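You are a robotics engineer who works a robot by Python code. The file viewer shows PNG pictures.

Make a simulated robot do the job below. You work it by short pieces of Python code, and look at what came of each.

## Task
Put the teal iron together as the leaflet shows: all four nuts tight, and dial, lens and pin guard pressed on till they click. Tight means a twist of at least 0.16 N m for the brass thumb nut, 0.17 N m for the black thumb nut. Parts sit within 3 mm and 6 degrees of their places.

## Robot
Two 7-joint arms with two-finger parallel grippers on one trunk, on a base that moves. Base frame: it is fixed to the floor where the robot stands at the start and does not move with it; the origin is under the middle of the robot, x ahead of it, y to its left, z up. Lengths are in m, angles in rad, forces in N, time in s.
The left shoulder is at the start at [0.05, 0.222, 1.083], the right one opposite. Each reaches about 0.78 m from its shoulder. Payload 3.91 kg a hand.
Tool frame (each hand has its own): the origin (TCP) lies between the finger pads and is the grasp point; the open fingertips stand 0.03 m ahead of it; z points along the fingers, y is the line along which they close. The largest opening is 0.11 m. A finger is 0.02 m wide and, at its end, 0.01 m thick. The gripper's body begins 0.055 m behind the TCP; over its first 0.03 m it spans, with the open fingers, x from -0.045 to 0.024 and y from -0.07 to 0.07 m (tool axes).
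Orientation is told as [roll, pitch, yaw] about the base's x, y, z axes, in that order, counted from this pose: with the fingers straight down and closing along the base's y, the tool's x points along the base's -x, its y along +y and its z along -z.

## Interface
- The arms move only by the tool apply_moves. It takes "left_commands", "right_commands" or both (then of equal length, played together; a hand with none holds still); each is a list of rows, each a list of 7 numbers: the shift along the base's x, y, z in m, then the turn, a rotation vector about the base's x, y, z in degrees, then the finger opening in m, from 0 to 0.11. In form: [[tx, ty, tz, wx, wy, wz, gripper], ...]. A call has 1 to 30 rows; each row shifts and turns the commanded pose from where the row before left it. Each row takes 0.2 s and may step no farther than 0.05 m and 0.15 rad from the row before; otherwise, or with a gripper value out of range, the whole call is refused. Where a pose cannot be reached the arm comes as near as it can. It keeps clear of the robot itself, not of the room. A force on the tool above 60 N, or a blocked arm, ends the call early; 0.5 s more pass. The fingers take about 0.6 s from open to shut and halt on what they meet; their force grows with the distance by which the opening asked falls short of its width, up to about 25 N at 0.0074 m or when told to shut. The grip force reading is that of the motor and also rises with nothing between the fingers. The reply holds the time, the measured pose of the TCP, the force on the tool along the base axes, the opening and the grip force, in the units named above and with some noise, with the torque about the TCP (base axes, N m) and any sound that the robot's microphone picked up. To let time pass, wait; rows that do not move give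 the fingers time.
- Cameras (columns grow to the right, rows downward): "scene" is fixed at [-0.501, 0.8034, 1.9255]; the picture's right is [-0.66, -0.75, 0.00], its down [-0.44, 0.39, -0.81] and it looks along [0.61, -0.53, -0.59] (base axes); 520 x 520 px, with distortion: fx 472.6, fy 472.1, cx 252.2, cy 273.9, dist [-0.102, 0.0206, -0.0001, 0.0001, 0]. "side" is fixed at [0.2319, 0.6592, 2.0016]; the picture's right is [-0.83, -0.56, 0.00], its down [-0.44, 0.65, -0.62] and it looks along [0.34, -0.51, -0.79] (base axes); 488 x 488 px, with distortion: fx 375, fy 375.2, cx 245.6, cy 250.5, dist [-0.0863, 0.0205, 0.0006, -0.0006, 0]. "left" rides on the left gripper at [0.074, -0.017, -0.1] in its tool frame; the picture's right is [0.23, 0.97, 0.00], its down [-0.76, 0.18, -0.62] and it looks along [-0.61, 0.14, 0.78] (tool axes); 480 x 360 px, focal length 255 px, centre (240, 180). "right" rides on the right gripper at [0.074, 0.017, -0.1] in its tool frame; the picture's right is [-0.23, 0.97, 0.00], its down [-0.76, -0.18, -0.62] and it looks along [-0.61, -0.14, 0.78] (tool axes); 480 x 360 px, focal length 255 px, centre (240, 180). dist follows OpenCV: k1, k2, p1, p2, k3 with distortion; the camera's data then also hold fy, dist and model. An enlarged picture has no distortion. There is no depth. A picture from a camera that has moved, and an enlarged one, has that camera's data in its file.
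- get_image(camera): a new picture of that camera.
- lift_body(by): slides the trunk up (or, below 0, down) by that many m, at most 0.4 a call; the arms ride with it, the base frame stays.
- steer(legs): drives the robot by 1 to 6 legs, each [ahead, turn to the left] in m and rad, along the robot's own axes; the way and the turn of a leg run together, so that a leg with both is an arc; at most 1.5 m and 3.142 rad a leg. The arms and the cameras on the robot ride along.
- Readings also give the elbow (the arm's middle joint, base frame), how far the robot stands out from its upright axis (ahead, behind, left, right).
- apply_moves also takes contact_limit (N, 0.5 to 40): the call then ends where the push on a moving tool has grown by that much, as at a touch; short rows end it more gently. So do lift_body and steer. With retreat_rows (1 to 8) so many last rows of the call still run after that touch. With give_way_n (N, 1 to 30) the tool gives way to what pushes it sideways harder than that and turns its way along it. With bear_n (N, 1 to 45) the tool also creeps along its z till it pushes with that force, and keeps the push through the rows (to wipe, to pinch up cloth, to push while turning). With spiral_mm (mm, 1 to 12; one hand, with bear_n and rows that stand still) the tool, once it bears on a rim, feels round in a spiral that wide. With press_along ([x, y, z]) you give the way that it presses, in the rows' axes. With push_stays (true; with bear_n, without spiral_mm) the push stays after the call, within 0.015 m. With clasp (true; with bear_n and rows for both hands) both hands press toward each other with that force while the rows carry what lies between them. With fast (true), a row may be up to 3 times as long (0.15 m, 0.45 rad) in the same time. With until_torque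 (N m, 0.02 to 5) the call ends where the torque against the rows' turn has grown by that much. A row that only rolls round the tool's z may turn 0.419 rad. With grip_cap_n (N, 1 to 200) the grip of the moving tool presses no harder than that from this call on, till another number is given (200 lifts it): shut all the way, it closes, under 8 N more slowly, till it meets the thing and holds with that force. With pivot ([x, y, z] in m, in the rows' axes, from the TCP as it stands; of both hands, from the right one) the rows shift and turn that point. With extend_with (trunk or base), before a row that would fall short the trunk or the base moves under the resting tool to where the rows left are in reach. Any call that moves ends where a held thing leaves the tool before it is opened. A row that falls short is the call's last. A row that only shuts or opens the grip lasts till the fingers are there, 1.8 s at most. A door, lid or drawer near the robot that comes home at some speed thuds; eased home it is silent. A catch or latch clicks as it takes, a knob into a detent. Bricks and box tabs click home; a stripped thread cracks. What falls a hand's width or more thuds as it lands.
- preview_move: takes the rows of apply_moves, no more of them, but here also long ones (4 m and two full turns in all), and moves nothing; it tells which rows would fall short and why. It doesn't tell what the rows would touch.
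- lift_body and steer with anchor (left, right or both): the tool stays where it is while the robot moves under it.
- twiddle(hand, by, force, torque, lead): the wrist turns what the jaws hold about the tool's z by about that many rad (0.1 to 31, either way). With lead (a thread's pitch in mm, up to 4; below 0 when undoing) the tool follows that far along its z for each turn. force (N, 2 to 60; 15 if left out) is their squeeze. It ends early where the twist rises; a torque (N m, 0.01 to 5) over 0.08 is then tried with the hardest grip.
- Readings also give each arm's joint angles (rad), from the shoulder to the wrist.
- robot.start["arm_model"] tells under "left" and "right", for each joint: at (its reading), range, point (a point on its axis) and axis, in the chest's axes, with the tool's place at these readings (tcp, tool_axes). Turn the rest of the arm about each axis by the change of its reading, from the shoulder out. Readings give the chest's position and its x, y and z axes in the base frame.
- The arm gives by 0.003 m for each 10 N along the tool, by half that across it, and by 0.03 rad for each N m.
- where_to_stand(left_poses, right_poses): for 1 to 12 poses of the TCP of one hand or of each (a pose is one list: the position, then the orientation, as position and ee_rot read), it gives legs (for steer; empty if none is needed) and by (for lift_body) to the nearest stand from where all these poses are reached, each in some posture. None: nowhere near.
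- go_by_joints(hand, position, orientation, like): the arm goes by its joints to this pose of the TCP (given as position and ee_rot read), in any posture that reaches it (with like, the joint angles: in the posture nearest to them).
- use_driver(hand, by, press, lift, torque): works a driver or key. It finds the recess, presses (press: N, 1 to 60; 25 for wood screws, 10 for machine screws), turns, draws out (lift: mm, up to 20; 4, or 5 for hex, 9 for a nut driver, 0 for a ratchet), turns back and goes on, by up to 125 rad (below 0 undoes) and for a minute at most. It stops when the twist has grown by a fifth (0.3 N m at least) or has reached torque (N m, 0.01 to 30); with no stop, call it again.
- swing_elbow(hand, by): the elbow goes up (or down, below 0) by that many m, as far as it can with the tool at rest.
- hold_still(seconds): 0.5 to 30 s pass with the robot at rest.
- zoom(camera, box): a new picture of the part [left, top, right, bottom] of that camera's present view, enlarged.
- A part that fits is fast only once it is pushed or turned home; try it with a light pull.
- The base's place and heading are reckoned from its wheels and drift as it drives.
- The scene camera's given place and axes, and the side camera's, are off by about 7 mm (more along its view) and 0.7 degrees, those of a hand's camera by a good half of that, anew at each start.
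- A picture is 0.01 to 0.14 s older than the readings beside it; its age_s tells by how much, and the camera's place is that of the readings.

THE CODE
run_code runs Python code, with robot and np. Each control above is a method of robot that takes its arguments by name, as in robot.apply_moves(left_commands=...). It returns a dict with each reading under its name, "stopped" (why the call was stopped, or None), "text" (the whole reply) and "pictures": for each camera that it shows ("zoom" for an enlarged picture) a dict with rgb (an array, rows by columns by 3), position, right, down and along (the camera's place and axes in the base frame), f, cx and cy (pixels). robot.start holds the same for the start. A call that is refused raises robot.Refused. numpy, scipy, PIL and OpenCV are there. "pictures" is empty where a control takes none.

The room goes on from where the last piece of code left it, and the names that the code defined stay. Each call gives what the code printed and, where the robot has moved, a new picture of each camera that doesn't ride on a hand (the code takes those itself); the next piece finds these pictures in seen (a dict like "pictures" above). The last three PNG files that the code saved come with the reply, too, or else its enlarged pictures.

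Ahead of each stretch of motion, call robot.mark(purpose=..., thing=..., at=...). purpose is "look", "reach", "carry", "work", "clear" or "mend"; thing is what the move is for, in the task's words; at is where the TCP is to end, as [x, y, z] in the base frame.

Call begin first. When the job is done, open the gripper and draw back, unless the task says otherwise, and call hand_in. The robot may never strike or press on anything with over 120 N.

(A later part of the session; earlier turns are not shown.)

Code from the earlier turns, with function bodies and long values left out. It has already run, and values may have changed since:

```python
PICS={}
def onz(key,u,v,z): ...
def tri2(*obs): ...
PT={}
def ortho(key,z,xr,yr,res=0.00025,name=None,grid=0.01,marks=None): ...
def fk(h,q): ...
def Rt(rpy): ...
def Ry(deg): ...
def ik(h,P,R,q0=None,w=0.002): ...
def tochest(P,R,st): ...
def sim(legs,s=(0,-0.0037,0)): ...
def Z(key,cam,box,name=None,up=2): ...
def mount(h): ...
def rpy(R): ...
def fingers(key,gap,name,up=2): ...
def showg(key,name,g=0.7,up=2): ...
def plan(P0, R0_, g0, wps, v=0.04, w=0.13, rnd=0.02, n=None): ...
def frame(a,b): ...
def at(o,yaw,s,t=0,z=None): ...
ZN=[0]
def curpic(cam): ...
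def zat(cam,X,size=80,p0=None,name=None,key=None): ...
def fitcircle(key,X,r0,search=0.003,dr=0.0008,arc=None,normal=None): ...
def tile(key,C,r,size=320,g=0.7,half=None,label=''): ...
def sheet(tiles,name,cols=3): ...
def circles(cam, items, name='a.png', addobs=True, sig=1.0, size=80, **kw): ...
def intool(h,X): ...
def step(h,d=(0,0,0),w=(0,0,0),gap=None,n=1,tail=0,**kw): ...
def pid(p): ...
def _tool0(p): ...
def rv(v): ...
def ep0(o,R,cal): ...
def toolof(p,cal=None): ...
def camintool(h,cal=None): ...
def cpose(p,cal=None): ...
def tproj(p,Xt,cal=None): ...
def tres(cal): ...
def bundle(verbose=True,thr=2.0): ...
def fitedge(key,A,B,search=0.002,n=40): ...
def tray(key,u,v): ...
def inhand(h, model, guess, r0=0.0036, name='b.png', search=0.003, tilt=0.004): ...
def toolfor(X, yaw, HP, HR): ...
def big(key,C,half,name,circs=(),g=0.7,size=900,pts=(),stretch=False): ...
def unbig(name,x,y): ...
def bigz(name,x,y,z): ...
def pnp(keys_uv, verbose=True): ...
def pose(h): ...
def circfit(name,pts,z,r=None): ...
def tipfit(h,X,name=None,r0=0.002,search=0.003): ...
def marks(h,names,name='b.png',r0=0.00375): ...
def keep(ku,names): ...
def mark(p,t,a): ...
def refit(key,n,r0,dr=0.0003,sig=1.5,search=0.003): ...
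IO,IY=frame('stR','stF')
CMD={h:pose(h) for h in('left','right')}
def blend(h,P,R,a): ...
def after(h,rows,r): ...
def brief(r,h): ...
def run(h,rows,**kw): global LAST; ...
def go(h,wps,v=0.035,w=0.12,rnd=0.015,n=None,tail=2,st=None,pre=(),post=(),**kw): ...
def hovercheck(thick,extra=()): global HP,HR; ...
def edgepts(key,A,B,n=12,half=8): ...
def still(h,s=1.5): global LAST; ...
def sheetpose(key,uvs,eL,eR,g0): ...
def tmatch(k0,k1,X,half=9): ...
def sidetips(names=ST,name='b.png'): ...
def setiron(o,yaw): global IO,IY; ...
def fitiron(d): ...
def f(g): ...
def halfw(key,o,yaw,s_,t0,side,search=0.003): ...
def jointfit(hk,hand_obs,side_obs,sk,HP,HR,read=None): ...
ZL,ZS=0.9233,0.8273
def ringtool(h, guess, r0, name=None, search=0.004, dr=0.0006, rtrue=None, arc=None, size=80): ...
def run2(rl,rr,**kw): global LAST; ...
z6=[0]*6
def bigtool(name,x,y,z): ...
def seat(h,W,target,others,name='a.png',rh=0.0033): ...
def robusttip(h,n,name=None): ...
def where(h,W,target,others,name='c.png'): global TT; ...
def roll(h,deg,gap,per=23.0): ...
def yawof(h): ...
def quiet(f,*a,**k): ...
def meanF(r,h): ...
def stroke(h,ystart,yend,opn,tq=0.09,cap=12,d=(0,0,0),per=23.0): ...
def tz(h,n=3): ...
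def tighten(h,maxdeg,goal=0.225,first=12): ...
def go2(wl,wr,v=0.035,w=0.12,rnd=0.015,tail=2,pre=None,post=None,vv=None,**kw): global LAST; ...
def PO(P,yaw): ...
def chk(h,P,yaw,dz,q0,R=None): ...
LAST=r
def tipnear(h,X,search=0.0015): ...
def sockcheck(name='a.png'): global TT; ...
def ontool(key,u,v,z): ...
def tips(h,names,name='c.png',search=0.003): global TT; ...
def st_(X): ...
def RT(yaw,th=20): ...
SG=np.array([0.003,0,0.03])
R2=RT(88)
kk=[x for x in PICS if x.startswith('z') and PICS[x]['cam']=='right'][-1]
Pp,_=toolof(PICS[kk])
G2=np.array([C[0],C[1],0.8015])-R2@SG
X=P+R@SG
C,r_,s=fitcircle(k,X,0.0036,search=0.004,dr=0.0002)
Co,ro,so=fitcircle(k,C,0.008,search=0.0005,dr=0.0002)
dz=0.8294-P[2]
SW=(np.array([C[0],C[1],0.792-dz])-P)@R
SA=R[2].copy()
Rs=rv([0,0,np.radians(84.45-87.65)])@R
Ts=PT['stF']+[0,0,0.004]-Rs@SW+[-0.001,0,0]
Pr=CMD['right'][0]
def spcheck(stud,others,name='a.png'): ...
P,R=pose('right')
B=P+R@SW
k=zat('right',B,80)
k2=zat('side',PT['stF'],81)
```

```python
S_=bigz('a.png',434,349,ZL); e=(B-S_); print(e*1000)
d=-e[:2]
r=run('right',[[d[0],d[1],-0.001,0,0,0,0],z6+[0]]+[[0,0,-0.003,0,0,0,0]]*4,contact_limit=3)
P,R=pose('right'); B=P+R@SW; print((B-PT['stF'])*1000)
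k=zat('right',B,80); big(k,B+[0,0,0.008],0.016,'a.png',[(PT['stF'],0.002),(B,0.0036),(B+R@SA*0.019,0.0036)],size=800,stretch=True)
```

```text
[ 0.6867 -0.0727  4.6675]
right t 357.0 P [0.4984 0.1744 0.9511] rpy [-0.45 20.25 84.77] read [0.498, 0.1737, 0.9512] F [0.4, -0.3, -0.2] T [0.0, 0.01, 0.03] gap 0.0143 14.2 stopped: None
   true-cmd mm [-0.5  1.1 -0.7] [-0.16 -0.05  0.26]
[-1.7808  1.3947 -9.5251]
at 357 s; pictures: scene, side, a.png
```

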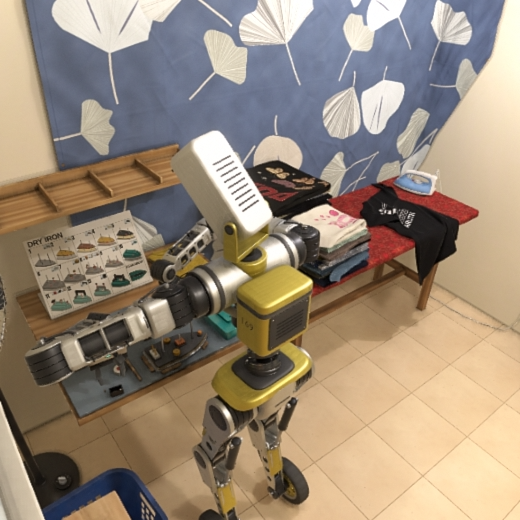

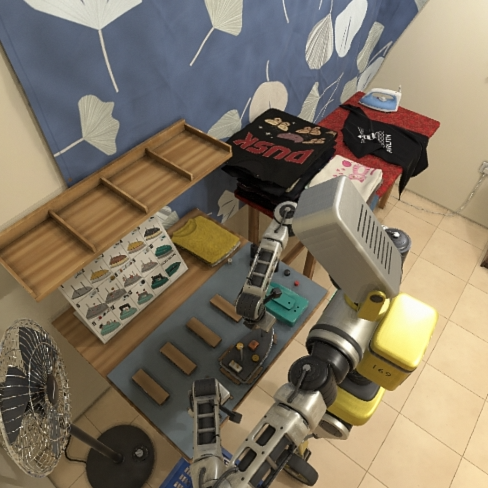

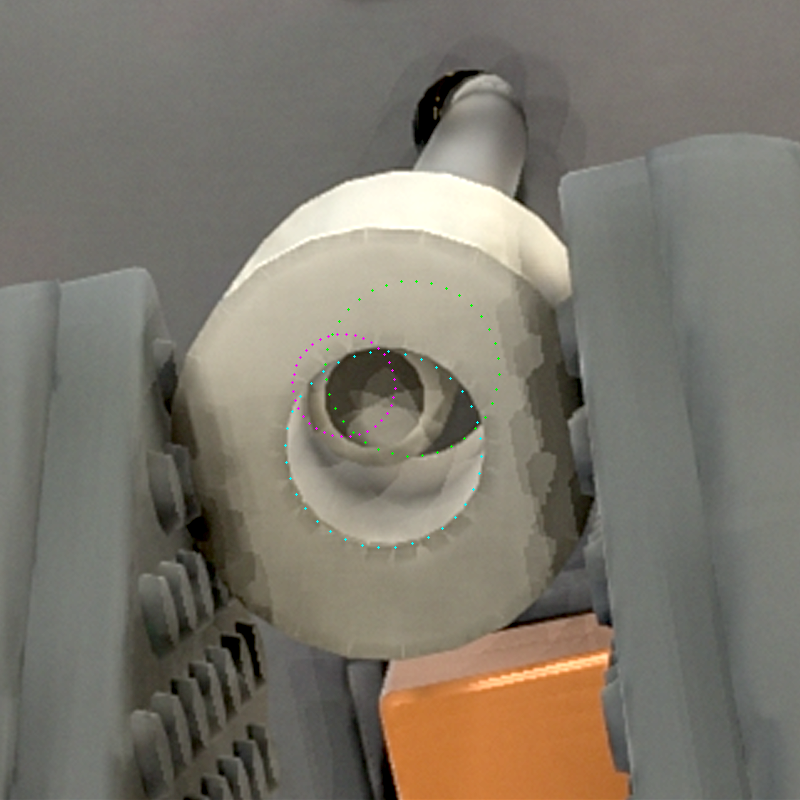

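```python
S_=bigz('a.png',374,398,ZL); e=(B+R@SA*0.0095-S_); print(e*1000)
r=run('right',[[0.0007,-0.0001,-0.004,0,0,0,0]]+[[0,0,-0.005,0,0,0,0]]*18+[[0,0,-0.002,0,0,0,0]]*3,contact_limit=4)
P,R=pose('right'); B=P+R@SW; print(B,(B-PT['stF'])*1000)
PICS['R59']=curpic('right'); showg('R59','b.png')
k=zat('right',B,80); big(k,B+[0,0,0.008],0.02,'a.png',[(B,0.008)],size=800,stretch=True)
```

```text
[-0.7989  0.6128 -0.0252]
right t 361.6 P [0.4976 0.173  0.8549] rpy [-0.4  20.33 84.74] read [0.5, 0.1732, 0.8529] F [-0.4, 0.5, 3.4] T [-0.05, 0.04, 0.0] gap 0.0143 13.7 stopped: None
   true-cmd mm [-1.9 -0.4  3.2] [-0.19  0.02  0.15]
[0.4968 0.1611 0.8175] [  -2.6131   -0.0177 -105.7703]
at 362 s; pictures: scene, side, b.png, a.png
```

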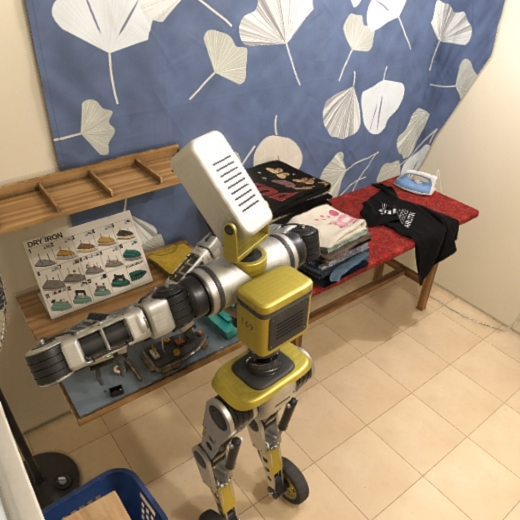

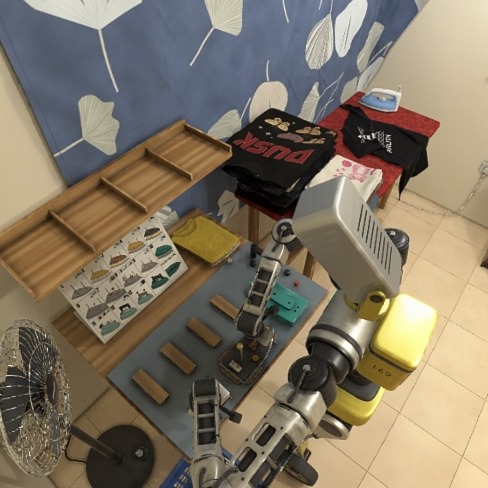

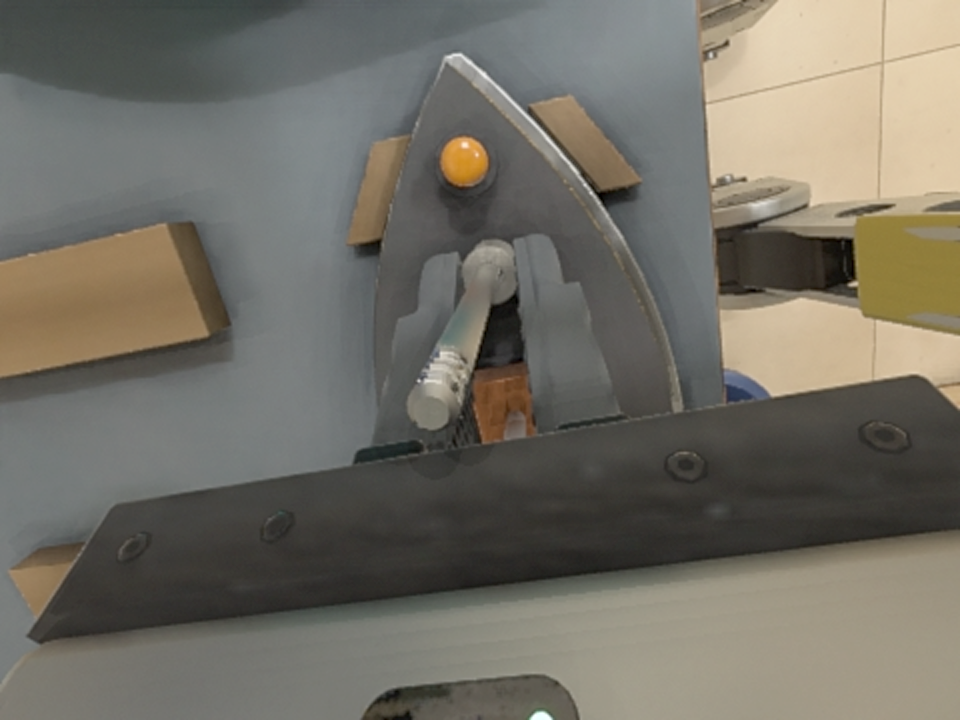

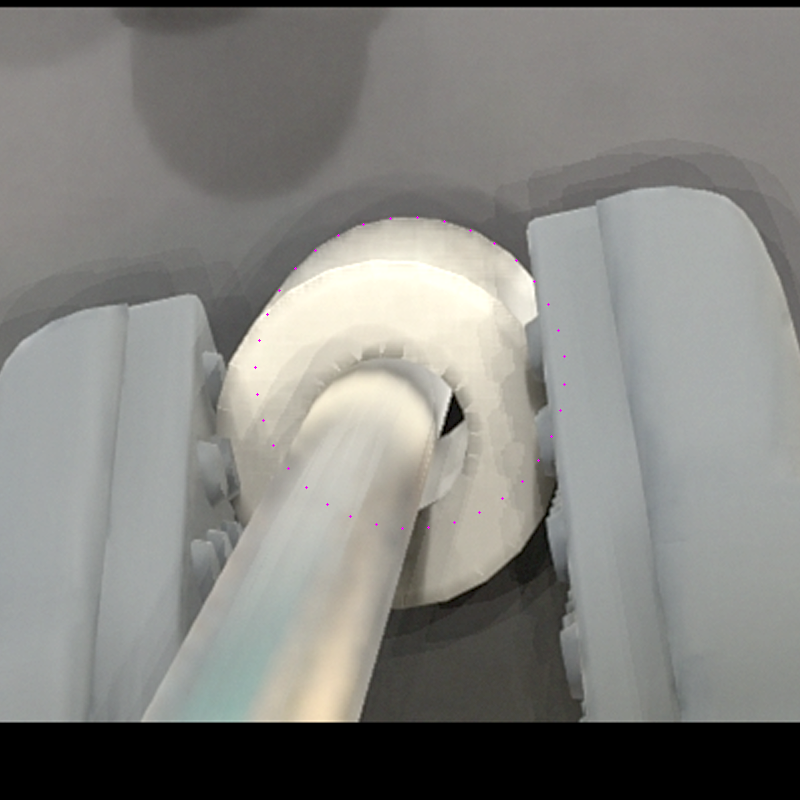

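```python
X1=np.array([0.7813,-0.0503,0.8015]); R1=RT(160); G1=X1-R1@SG; print(G1)
Pr=CMD['right'][0]; Rr=CMD['right'][1]
mark('reach','spacer',G1)
r=go('right',[(Pr+[0,0.001,0.05],None,0.027),(Pr+[0,0.002,0.122],None,0.027),(G1+[-0.02,0.02,0.09],RT(152),0.027),(G1+[0,0,0.028],R1,0.027)],v=0.04,w=0.14,pre=[z6+[0.027]])
PICS['R60']=curpic('right'); showg('R60','a.png'); print(LAST['right_joint angles'])
k=zat('right',PT['sp1'],80); C,r_,s=fitcircle(k,PT['sp1'],0.008,search=0.004,dr=0.0003); Ci,ri,s2=fitcircle(k,C,0.0036,search=0.001,dr=0.0005); print(C,r_,s,Ci,ri)
big(k,C,0.018,'b.png',[(C,r_),(Ci,ri),([C[0],C[1],0.792],r_)],size=500); Pp,_=toolof(PICS[k]); print(Pp)
key,d=sidetips(name='c.png')
```

```text
[ 0.769  -0.0458  0.8287]
right t 365.8 P [ 0.7667 -0.0445  0.8565] rpy [ -0.05  20.09 159.89] read [0.7694, -0.0459, 0.8573] F [0.2, -0.5, 1.2] T [0.03, -0.01, 0.0] gap 0.0274 0.0 stopped: None
   true-cmd mm [-2.3  1.3 -0.2] [ 0.01 -0.1  -0.09]
[1.47, 0.429, -2.04, 1.285, 1.227, -0.96, -1.733]
[ 0.7795 -0.0493  0.811 ] 0.007924105081912219 7.088027254764591 [ 0.7795 -0.0494  0.811 ] 0.003588495703599776
[ 0.7667 -0.0445  0.8565]
stF [-0.19 -0.41  0.  ] 8.9
stR [-0.09 -0.31  0.  ] 10.5
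stSfar [ 0.18 -0.49  0.  ] 11.1
stSnear [ 0.05 -0.4   0.  ] 11.3
at 366 s; pictures: scene, side, a.png, b.png, c.png
```

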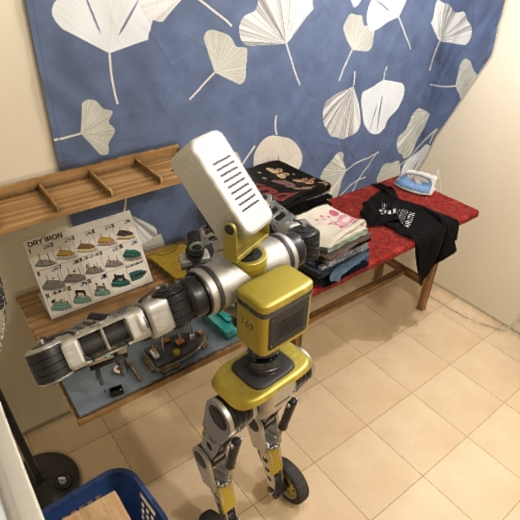

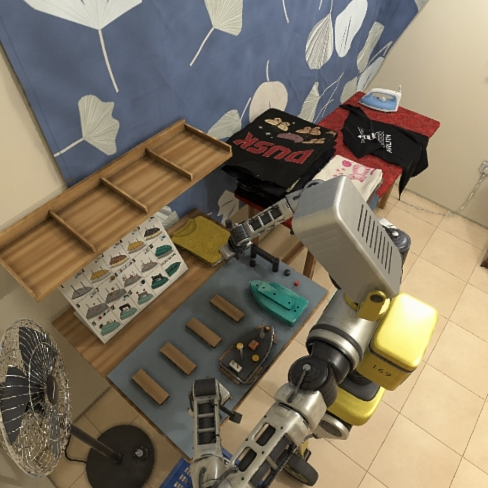

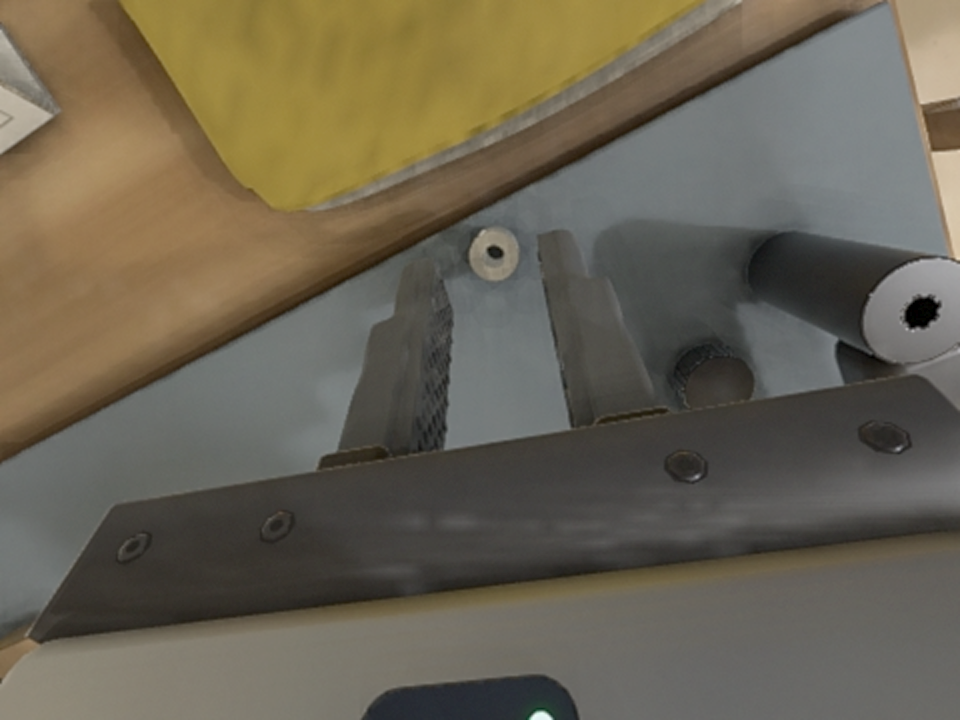

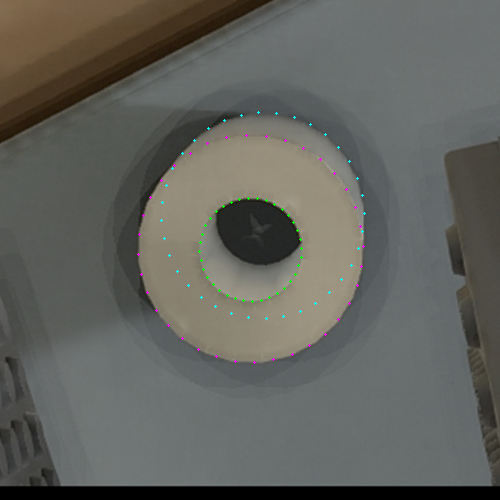

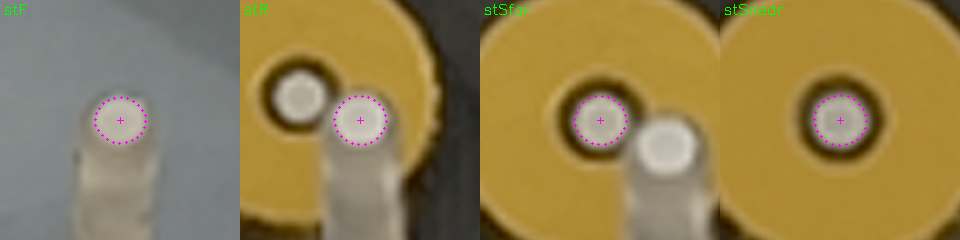

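```python
G1=np.array([C[0],C[1],0.8015])-R1@SG
CMD['right']=(np.array([Pp[0],Pp[1],0.8568]),CMD['right'][1])
r=go('right',[(G1+[0,0,0.015],R1,0.027),(G1,R1,0.027)],v=0.01,post=[z6+[0.02],z6+[0.0],z6+[0.0]],tail=1,grip_cap_n=15)
P,R=pose('right'); X=P+R@SG; X[2]=0.811
k=zat('right',X,80); C,r_,s=fitcircle(k,X,0.0036,search=0.004,dr=0.0002); Co,ro,so=fitcircle(k,C,0.008,search=0.0005,dr=0.0002); print(C,r_,s,Co,ro)
big(k,C,0.018,'a.png',[(C,r_),([C[0],C[1],0.792],0.008),([C[0],C[1],0.792],0.0036)],size=600)
P,R=toolof(PICS[k]); dz=(P[2]+r['right_position'][2])/2-P[2]
SW=(np.array([C[0],C[1],0.792-dz])-P)@R; SA=R[2].copy(); print(SW*1000,SA)
Rs=rv([0,0,np.radians(245-160)])@R
Ts=PT['stR']+[0,0,0.004]-Rs@SW+[-0.001,-0.0004,0]; print(Ts)
q=np.array(r['right_joint angles'])
for Pq,Rq in [(np.array([0.62,0.14,0.975]),rv([0,0,np.radians(50)])@R),(Ts,Rs),(Ts-[0,0,0.111],Rs)]:
    q,e,m,el=chk('right',Pq,0,0.12,q,Rq); print(np.round(q,2),e,m.min(),m.argmin()+1,el)
```

```text
right t 368.2 P [ 0.7696 -0.0453  0.8273] rpy [  0.07  20.08 159.84] read [0.7712, -0.0469, 0.8276] F [0.0, 0.7, -0.2] T [0.02, -0.01, 0.02] gap 0.0144 13.6 stopped: None
   true-cmd mm [ 2.4 -0.4 -1.4] [-0.09 -0.05 -0.19]
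[ 0.7806 -0.0493  0.811 ] 0.003651609243376114 9.259573777301283 [ 0.7806 -0.0494  0.811 ] 0.007959557123035985
[-1.1541 -0.0478 37.3134] [ 0.3433  0.0012 -0.9392]
[0.504  0.2595 0.9627]
[ 1.71  0.32 -1.93  1.92  1.25 -1.07 -1.97] 1.3095163928683112e-05 0.5975486492195723 4 [ 0.5433 -0.1566  1.2481]
[ 1.66 -0.02 -1.89  1.92  1.26 -1.01 -2.23] 1.0781907405900743e-05 0.3780968007810425 2 [ 0.5531 -0.0551  1.2351]
[ 1.42 -0.08 -2.08  1.76  0.99 -0.89 -2.19] 1.3102328189501057e-05 0.32452335316517733 2 [ 0.5474 -0.0408  1.1605]
at 368 s; pictures: scene, side, a.png
```

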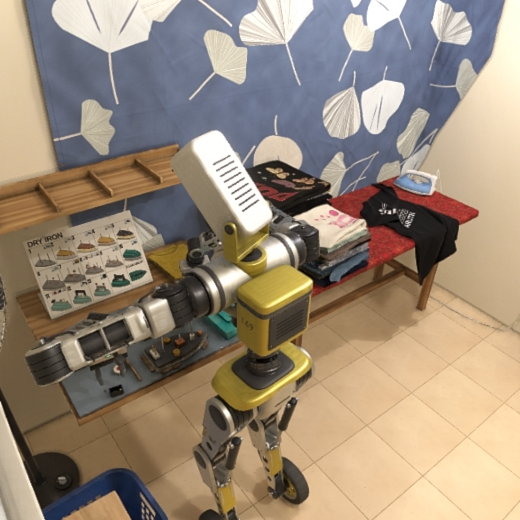

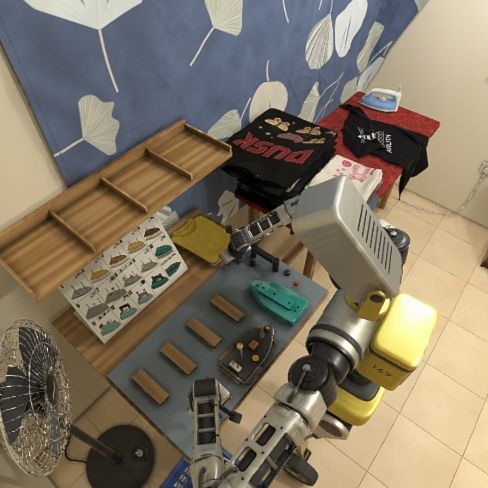

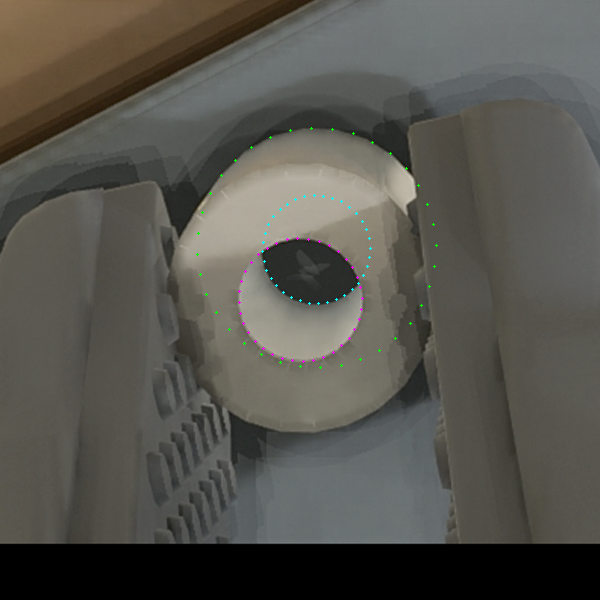

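```python
Pr=CMD['right'][0]
mark('carry','spacer',Ts-[0,0,0.111])
r=go('right',[(Pr+[0,0,0.05],None,0),([0.62,0.15,0.975],rv([0,0,np.radians(55)])@R,0),(Ts+[0.002,-0.002,0.013],Rs,0),(Ts+[0,0,0.003],None,0)],v=0.038,w=0.14,tail=0,post=[[0,0,-0.0015,0,0,0,0]]*2+[z6+[0]]*3)
P,R=pose('right'); B=P+R@SW; print((B-PT['stR'])*1000)
k=zat('right',B,80); big(k,B+[0,0,0.008],0.016,'a.png',[(PT['stR'],0.002),(B,0.0036),(B+R@SA*0.019,0.0036)],size=800,stretch=True)
PICS['R61']=curpic('right'); showg('R61','b.png')
```

```text
right t 372.3 P [0.5069 0.2567 0.9621] rpy [   0.35   19.85 -114.91] read [0.5073, 0.2571, 0.9612] F [-0.1, 0.4, -0.1] T [0.01, -0.01, 0.03] gap 0.0144 13.8 stopped: None
   true-cmd mm [ 2.9 -2.8 -0.6] [-0.32 -0.14  0.15]
[ 1.971  -3.3921  3.3589]
at 372 s; pictures: scene, side, a.png, b.png
```

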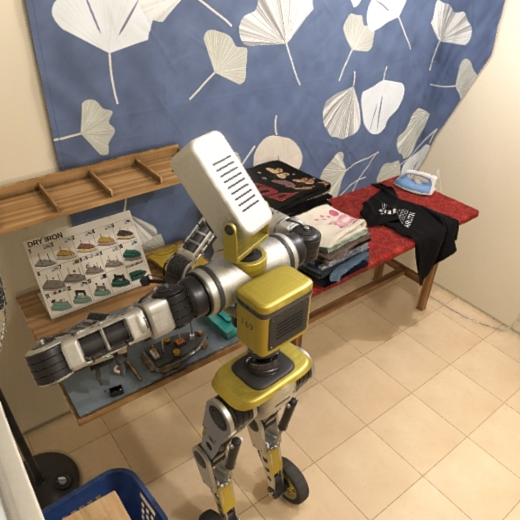

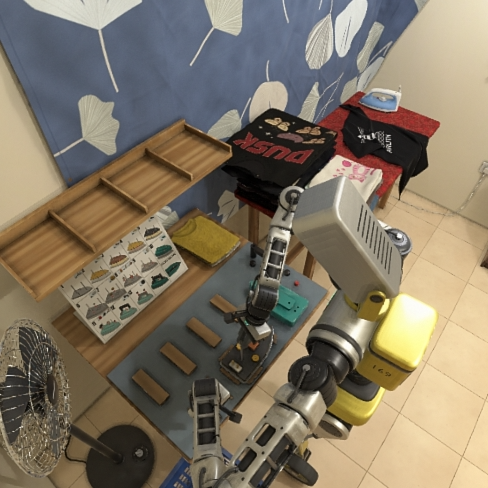

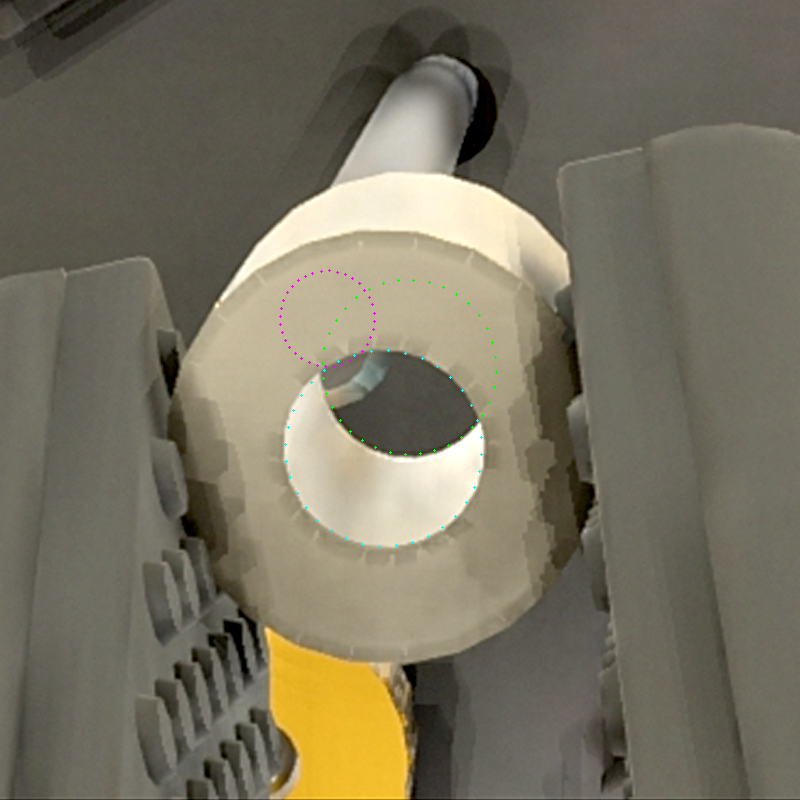

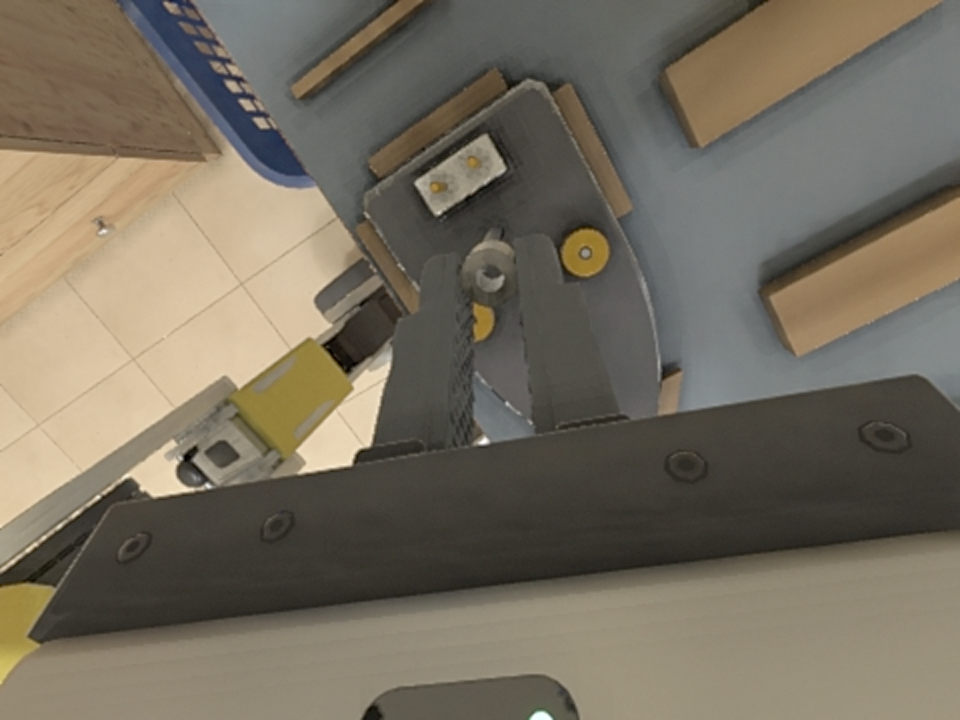

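```python
S_=bigz('a.png',319,344,ZL); e=(B-S_); print(e*1000)
d=-e[:2]*0.85
r=run('right',[[d[0]/2,d[1]/2,0,0,0,0,0]]*2+[z6+[0]]*3)
P,R=pose('right'); B=P+R@SW; print((B-PT['stR'])*1000)
k=zat('right',B,80); big(k,B+[0,0,0.008],0.016,'a.png',[(PT['stR'],0.002),(B,0.0036),(B+R@SA*0.019,0.0036)],size=800,stretch=True)
```

```text
[ 2.8867 -2.7378  3.3589]
right t 373.4 P [0.5032 0.2602 0.9614] rpy [   0.26   19.89 -115.11] read [0.5047, 0.2605, 0.9628] F [0.3, 0.2, -0.9] T [-0.01, 0.01, -0.01] gap 0.0144 13.5 stopped: None
   true-cmd mm [ 0.9 -1.  -1.1] [-0.17 -0.05 -0.05]
[-1.7287  0.0796  2.6655]
at 373 s; pictures: scene, side, a.png
```

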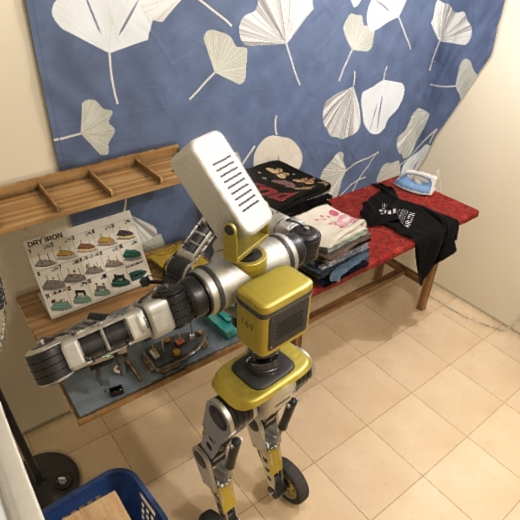

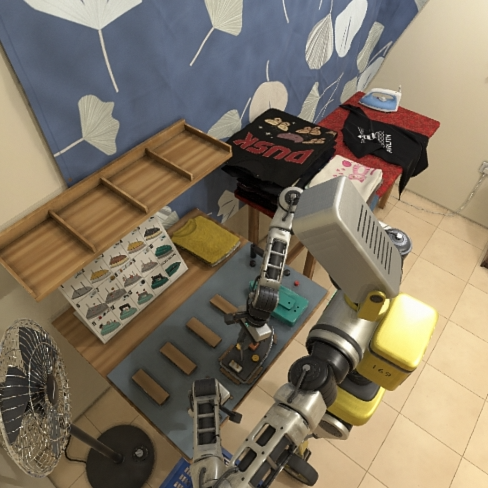

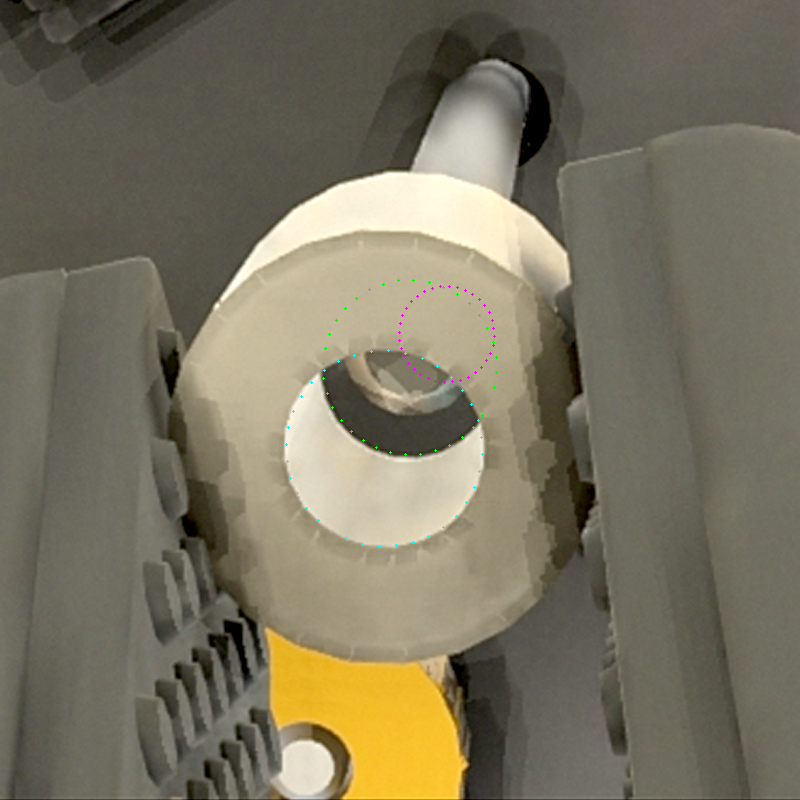

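```python
r=run('right',[[0,0,-0.003,0,0,0,0]]*3+[[0,0,-0.005,0,0,0,0]]*19+[[0,0,-0.002,0,0,0,0]]*4,contact_limit=4)
P,R=pose('right'); B=P+R@SW; print(B,(B-PT['stR'])*1000)
PICS['R62']=curpic('right'); showg('R62','b.png')
k=zat('right',B,80); big(k,B+[0,0,0.008],0.02,'a.png',[(B,0.008)],size=800,stretch=True)
```

```text
right t 377.8 P [0.5033 0.2611 0.882 ] rpy [   0.34   20.01 -114.99] read [0.5039, 0.2603, 0.8816] F [0.3, 0.4, -0.2] T [-0.02, -0.01, -0.04] gap 0.0144 14.2 stopped: stopped in row 19 (right hand): the force on the tool changed by as much as was asked; the commanded pose now lies on the row's line, as far along as the tool got
[0.5084 0.2716 0.8465] [ -1.5885   1.0501 -76.8049]
at 378 s; pictures: scene, side, b.png, a.png
```

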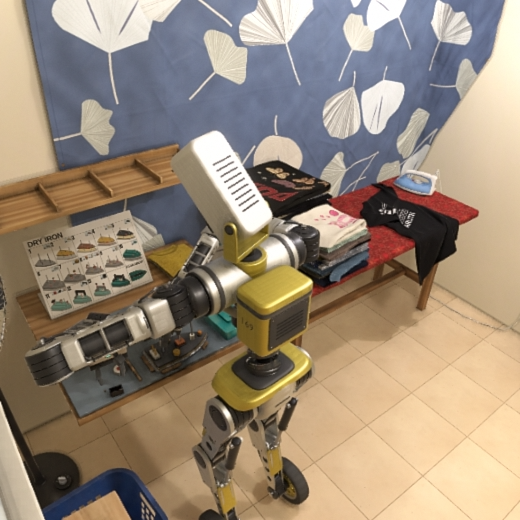

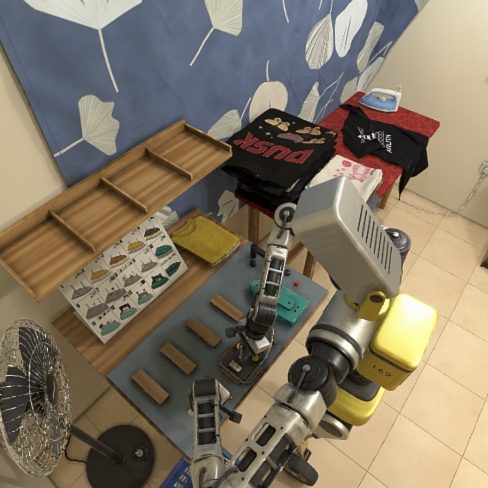

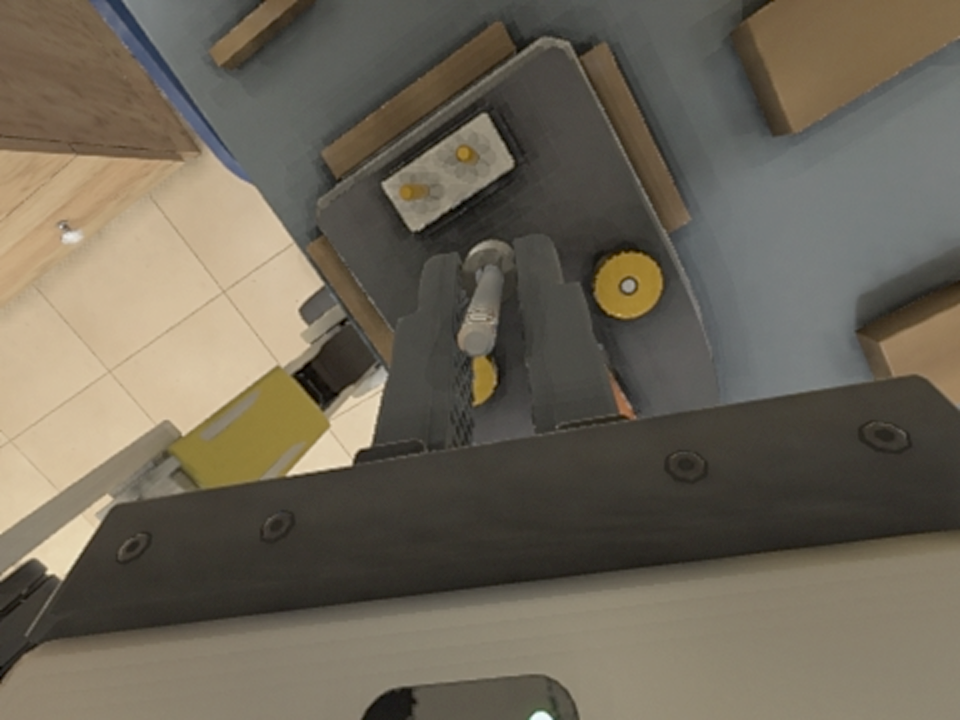

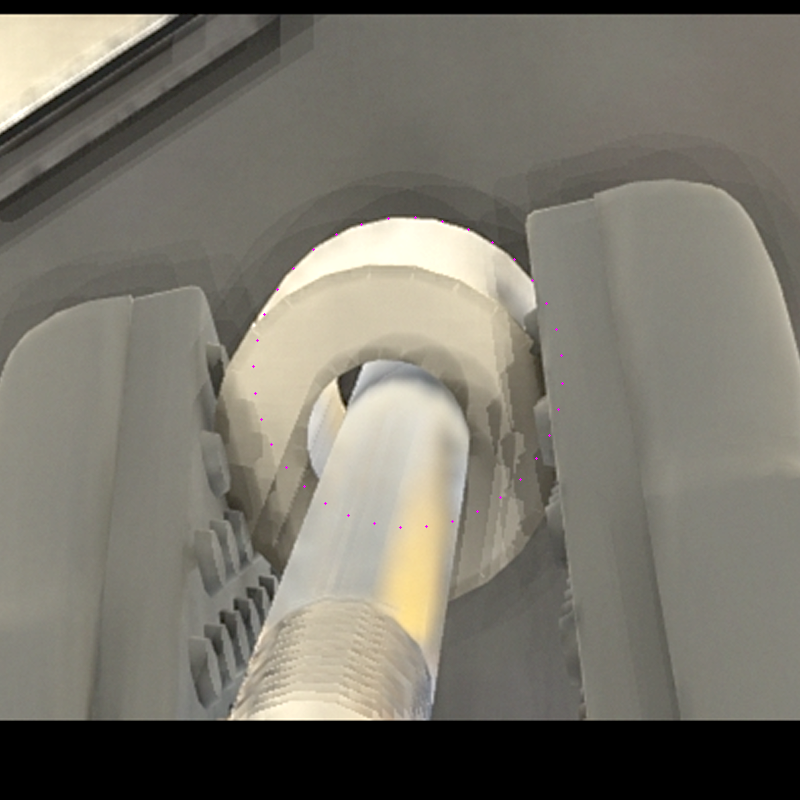

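```python
ob=tips('right',['stR','stSfar']); P,R=pnp(ob); B=P+R@SW; print('spacer - stud',(B-PT['stR'])*1000)
print('front tip in tool',(PT['stF']-P)@R, 'rear',(PT['stR']-P)@R, 'shaft',(at(IO,IY,0.064,0,0.857)-P)@R)
print('at the end: front tip',(PT['stF']-P+[0,0,0.03])@R)
```

```text
pose offset [ 1.06 -0.57 -0.33  0.43  0.78 -0.18] res [ 0.4 -0.1 -0.3  0. ]
spacer - stud [ -0.5573   0.4988 -77.134 ]
front tip in tool [-0.0724  0.0379 -0.0705] rear [ 0.025   0.001  -0.0352] shaft [-0.0543  0.0222  0.0065]
at the end: front tip [-0.0621  0.038  -0.0987]
at 378 s; pictures: c.png
```

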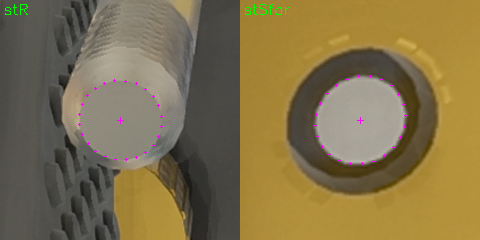

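```python
r=run('right',[[0.0007,-0.0006,-0.002,0,0,0,0]]+[[0,0,-0.005,0,0,0,0]]*5+[[0,0,-0.002,0,0,0,0]]*3,contact_limit=4)
ob=tips('right',['stR','stSfar']); P,R=pnp(ob); B=P+R@SW; print(B,'spacer - stud',(B-PT['stR'])*1000)
PICS['R62']=curpic('right'); showg('R62','b.png')
k=zat('right',B,80); big(k,B+[0,0,0.008],0.02,'a.png',[(B,0.008)],size=800,stretch=True)
```

```text
right t 380.3 P [0.5027 0.2598 0.8504] rpy [   0.25   19.87 -115.14] read [0.5043, 0.2607, 0.8506] F [-0.7, 0.3, 0.3] T [-0.01, 0.02, 0.0] gap 0.0144 13.2 stopped: stopped in row 9 (right hand): the force on the tool changed by as much as was asked; the commanded pose now lies on the row's line, as far along as the tool got
pose offset [ 2.1  -0.57  0.11  1.45 -0.09  0.6 ] res [ 0.2  0.2  0.2 -0.8]
[0.5098 0.2697 0.815 ] spacer - stud [  -0.2042   -0.8561 -108.2911]
at 380 s; pictures: scene, side, c.png, b.png, a.png
```

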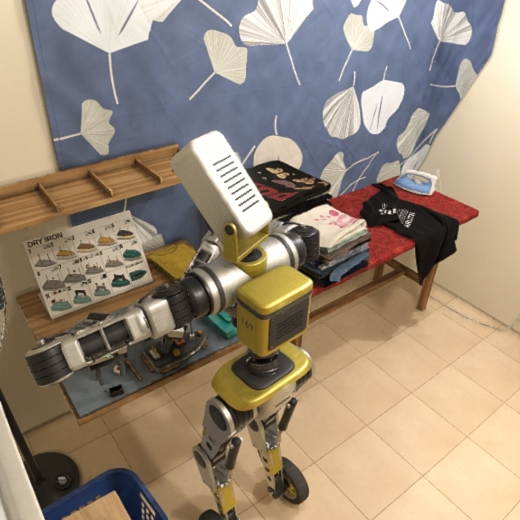

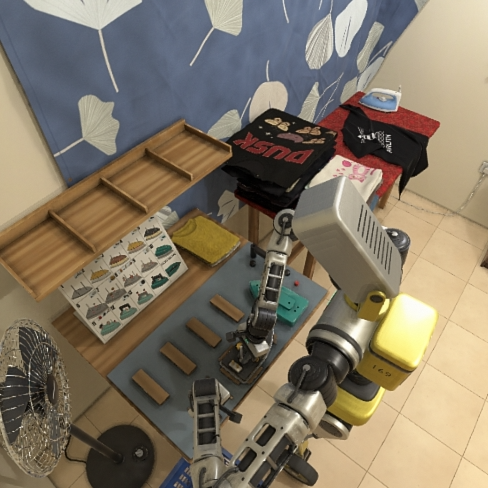

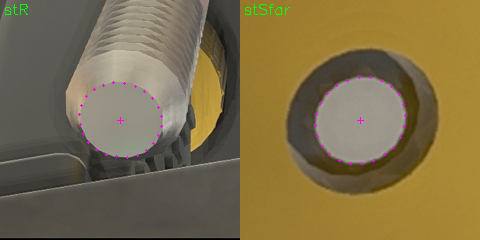

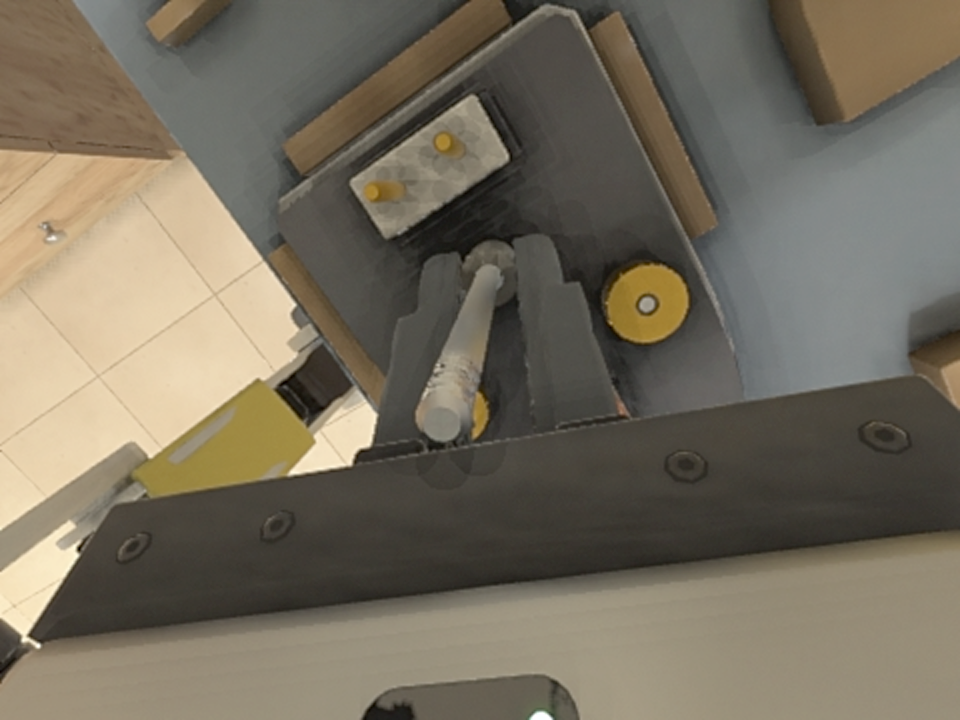

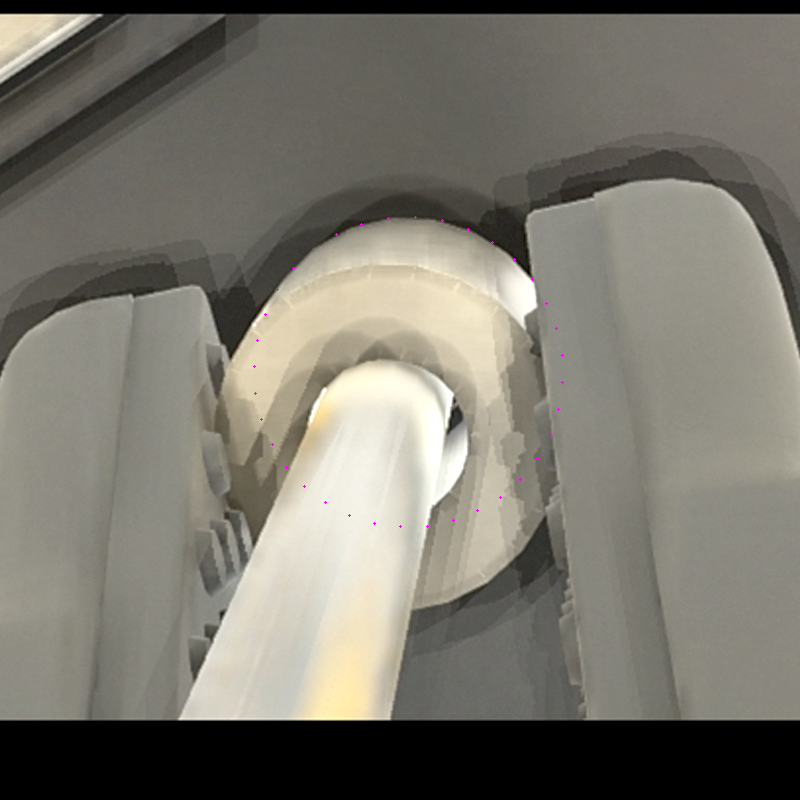

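```python
CO,CY=frame('cv_R','cv_F'); print(CO,CY)
Gc=at(CO,CY,0.050,0,0.8605); Rc_=Ry(CY+180)
Pr=CMD['right'][0]; Rr=CMD['right'][1]
mark('reach','cover',Gc)
r=go('right',[(Pr+[-0.0004,-0.001,0.05],None,0.027),(Pr+[-0.001,-0.002,0.125],None,0.027),([0.525,0.11,0.975],RT(205,8),0.05),(Gc+[0,0.01,0.075],RT(179,1),0.06),(Gc+[0,0,0.03],Rc_,0.06)],v=0.04,w=0.14,pre=[z6+[0.027]])
PICS['R63']=curpic('right'); showg('R63','a.png'); print(LAST['right_joint angles'])
m=circles('right',[('cv_F',None,0.00375),('cv_D',None,0.004),('cv_R',None,0.00375)],'b.png',addobs=False,dr=0.0006)
k=zat('side',[0.505,0.22,0.83],81,key='sI'); showg('sI','c.png',0.7)
```

```text
[0.482  0.0077 0.8397] -2.7719628878689706
right t 384.2 P [0.5317 0.005  0.8895] rpy [ -0.18   0.06 177.23] read [0.5339, 0.005, 0.889] F [0.8, 0.7, 0.4] T [0.04, 0.02, 0.01] gap 0.0601 0.1 stopped: None
   true-cmd mm [-0.2 -0.3 -1. ] [ 0.18 -0.07  0.  ]
[1.607, 0.639, -2.107, 2.117, 1.311, -1.119, -1.585]
cv_F [0.5895 0.0033 0.8397] d mm [-2.26  0.86] dia 7.89 score 6.7 z220
cv_D [0.5425 0.0055 0.8398] d mm [-2.29  0.82] dia 8.86 score 4.6 z221
cv_R [0.4793 0.0084 0.8397] d mm [-2.78  0.71] dia 7.86 score 9.9 z222
at 384 s; pictures: scene, side, a.png, b.png, c.png
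```

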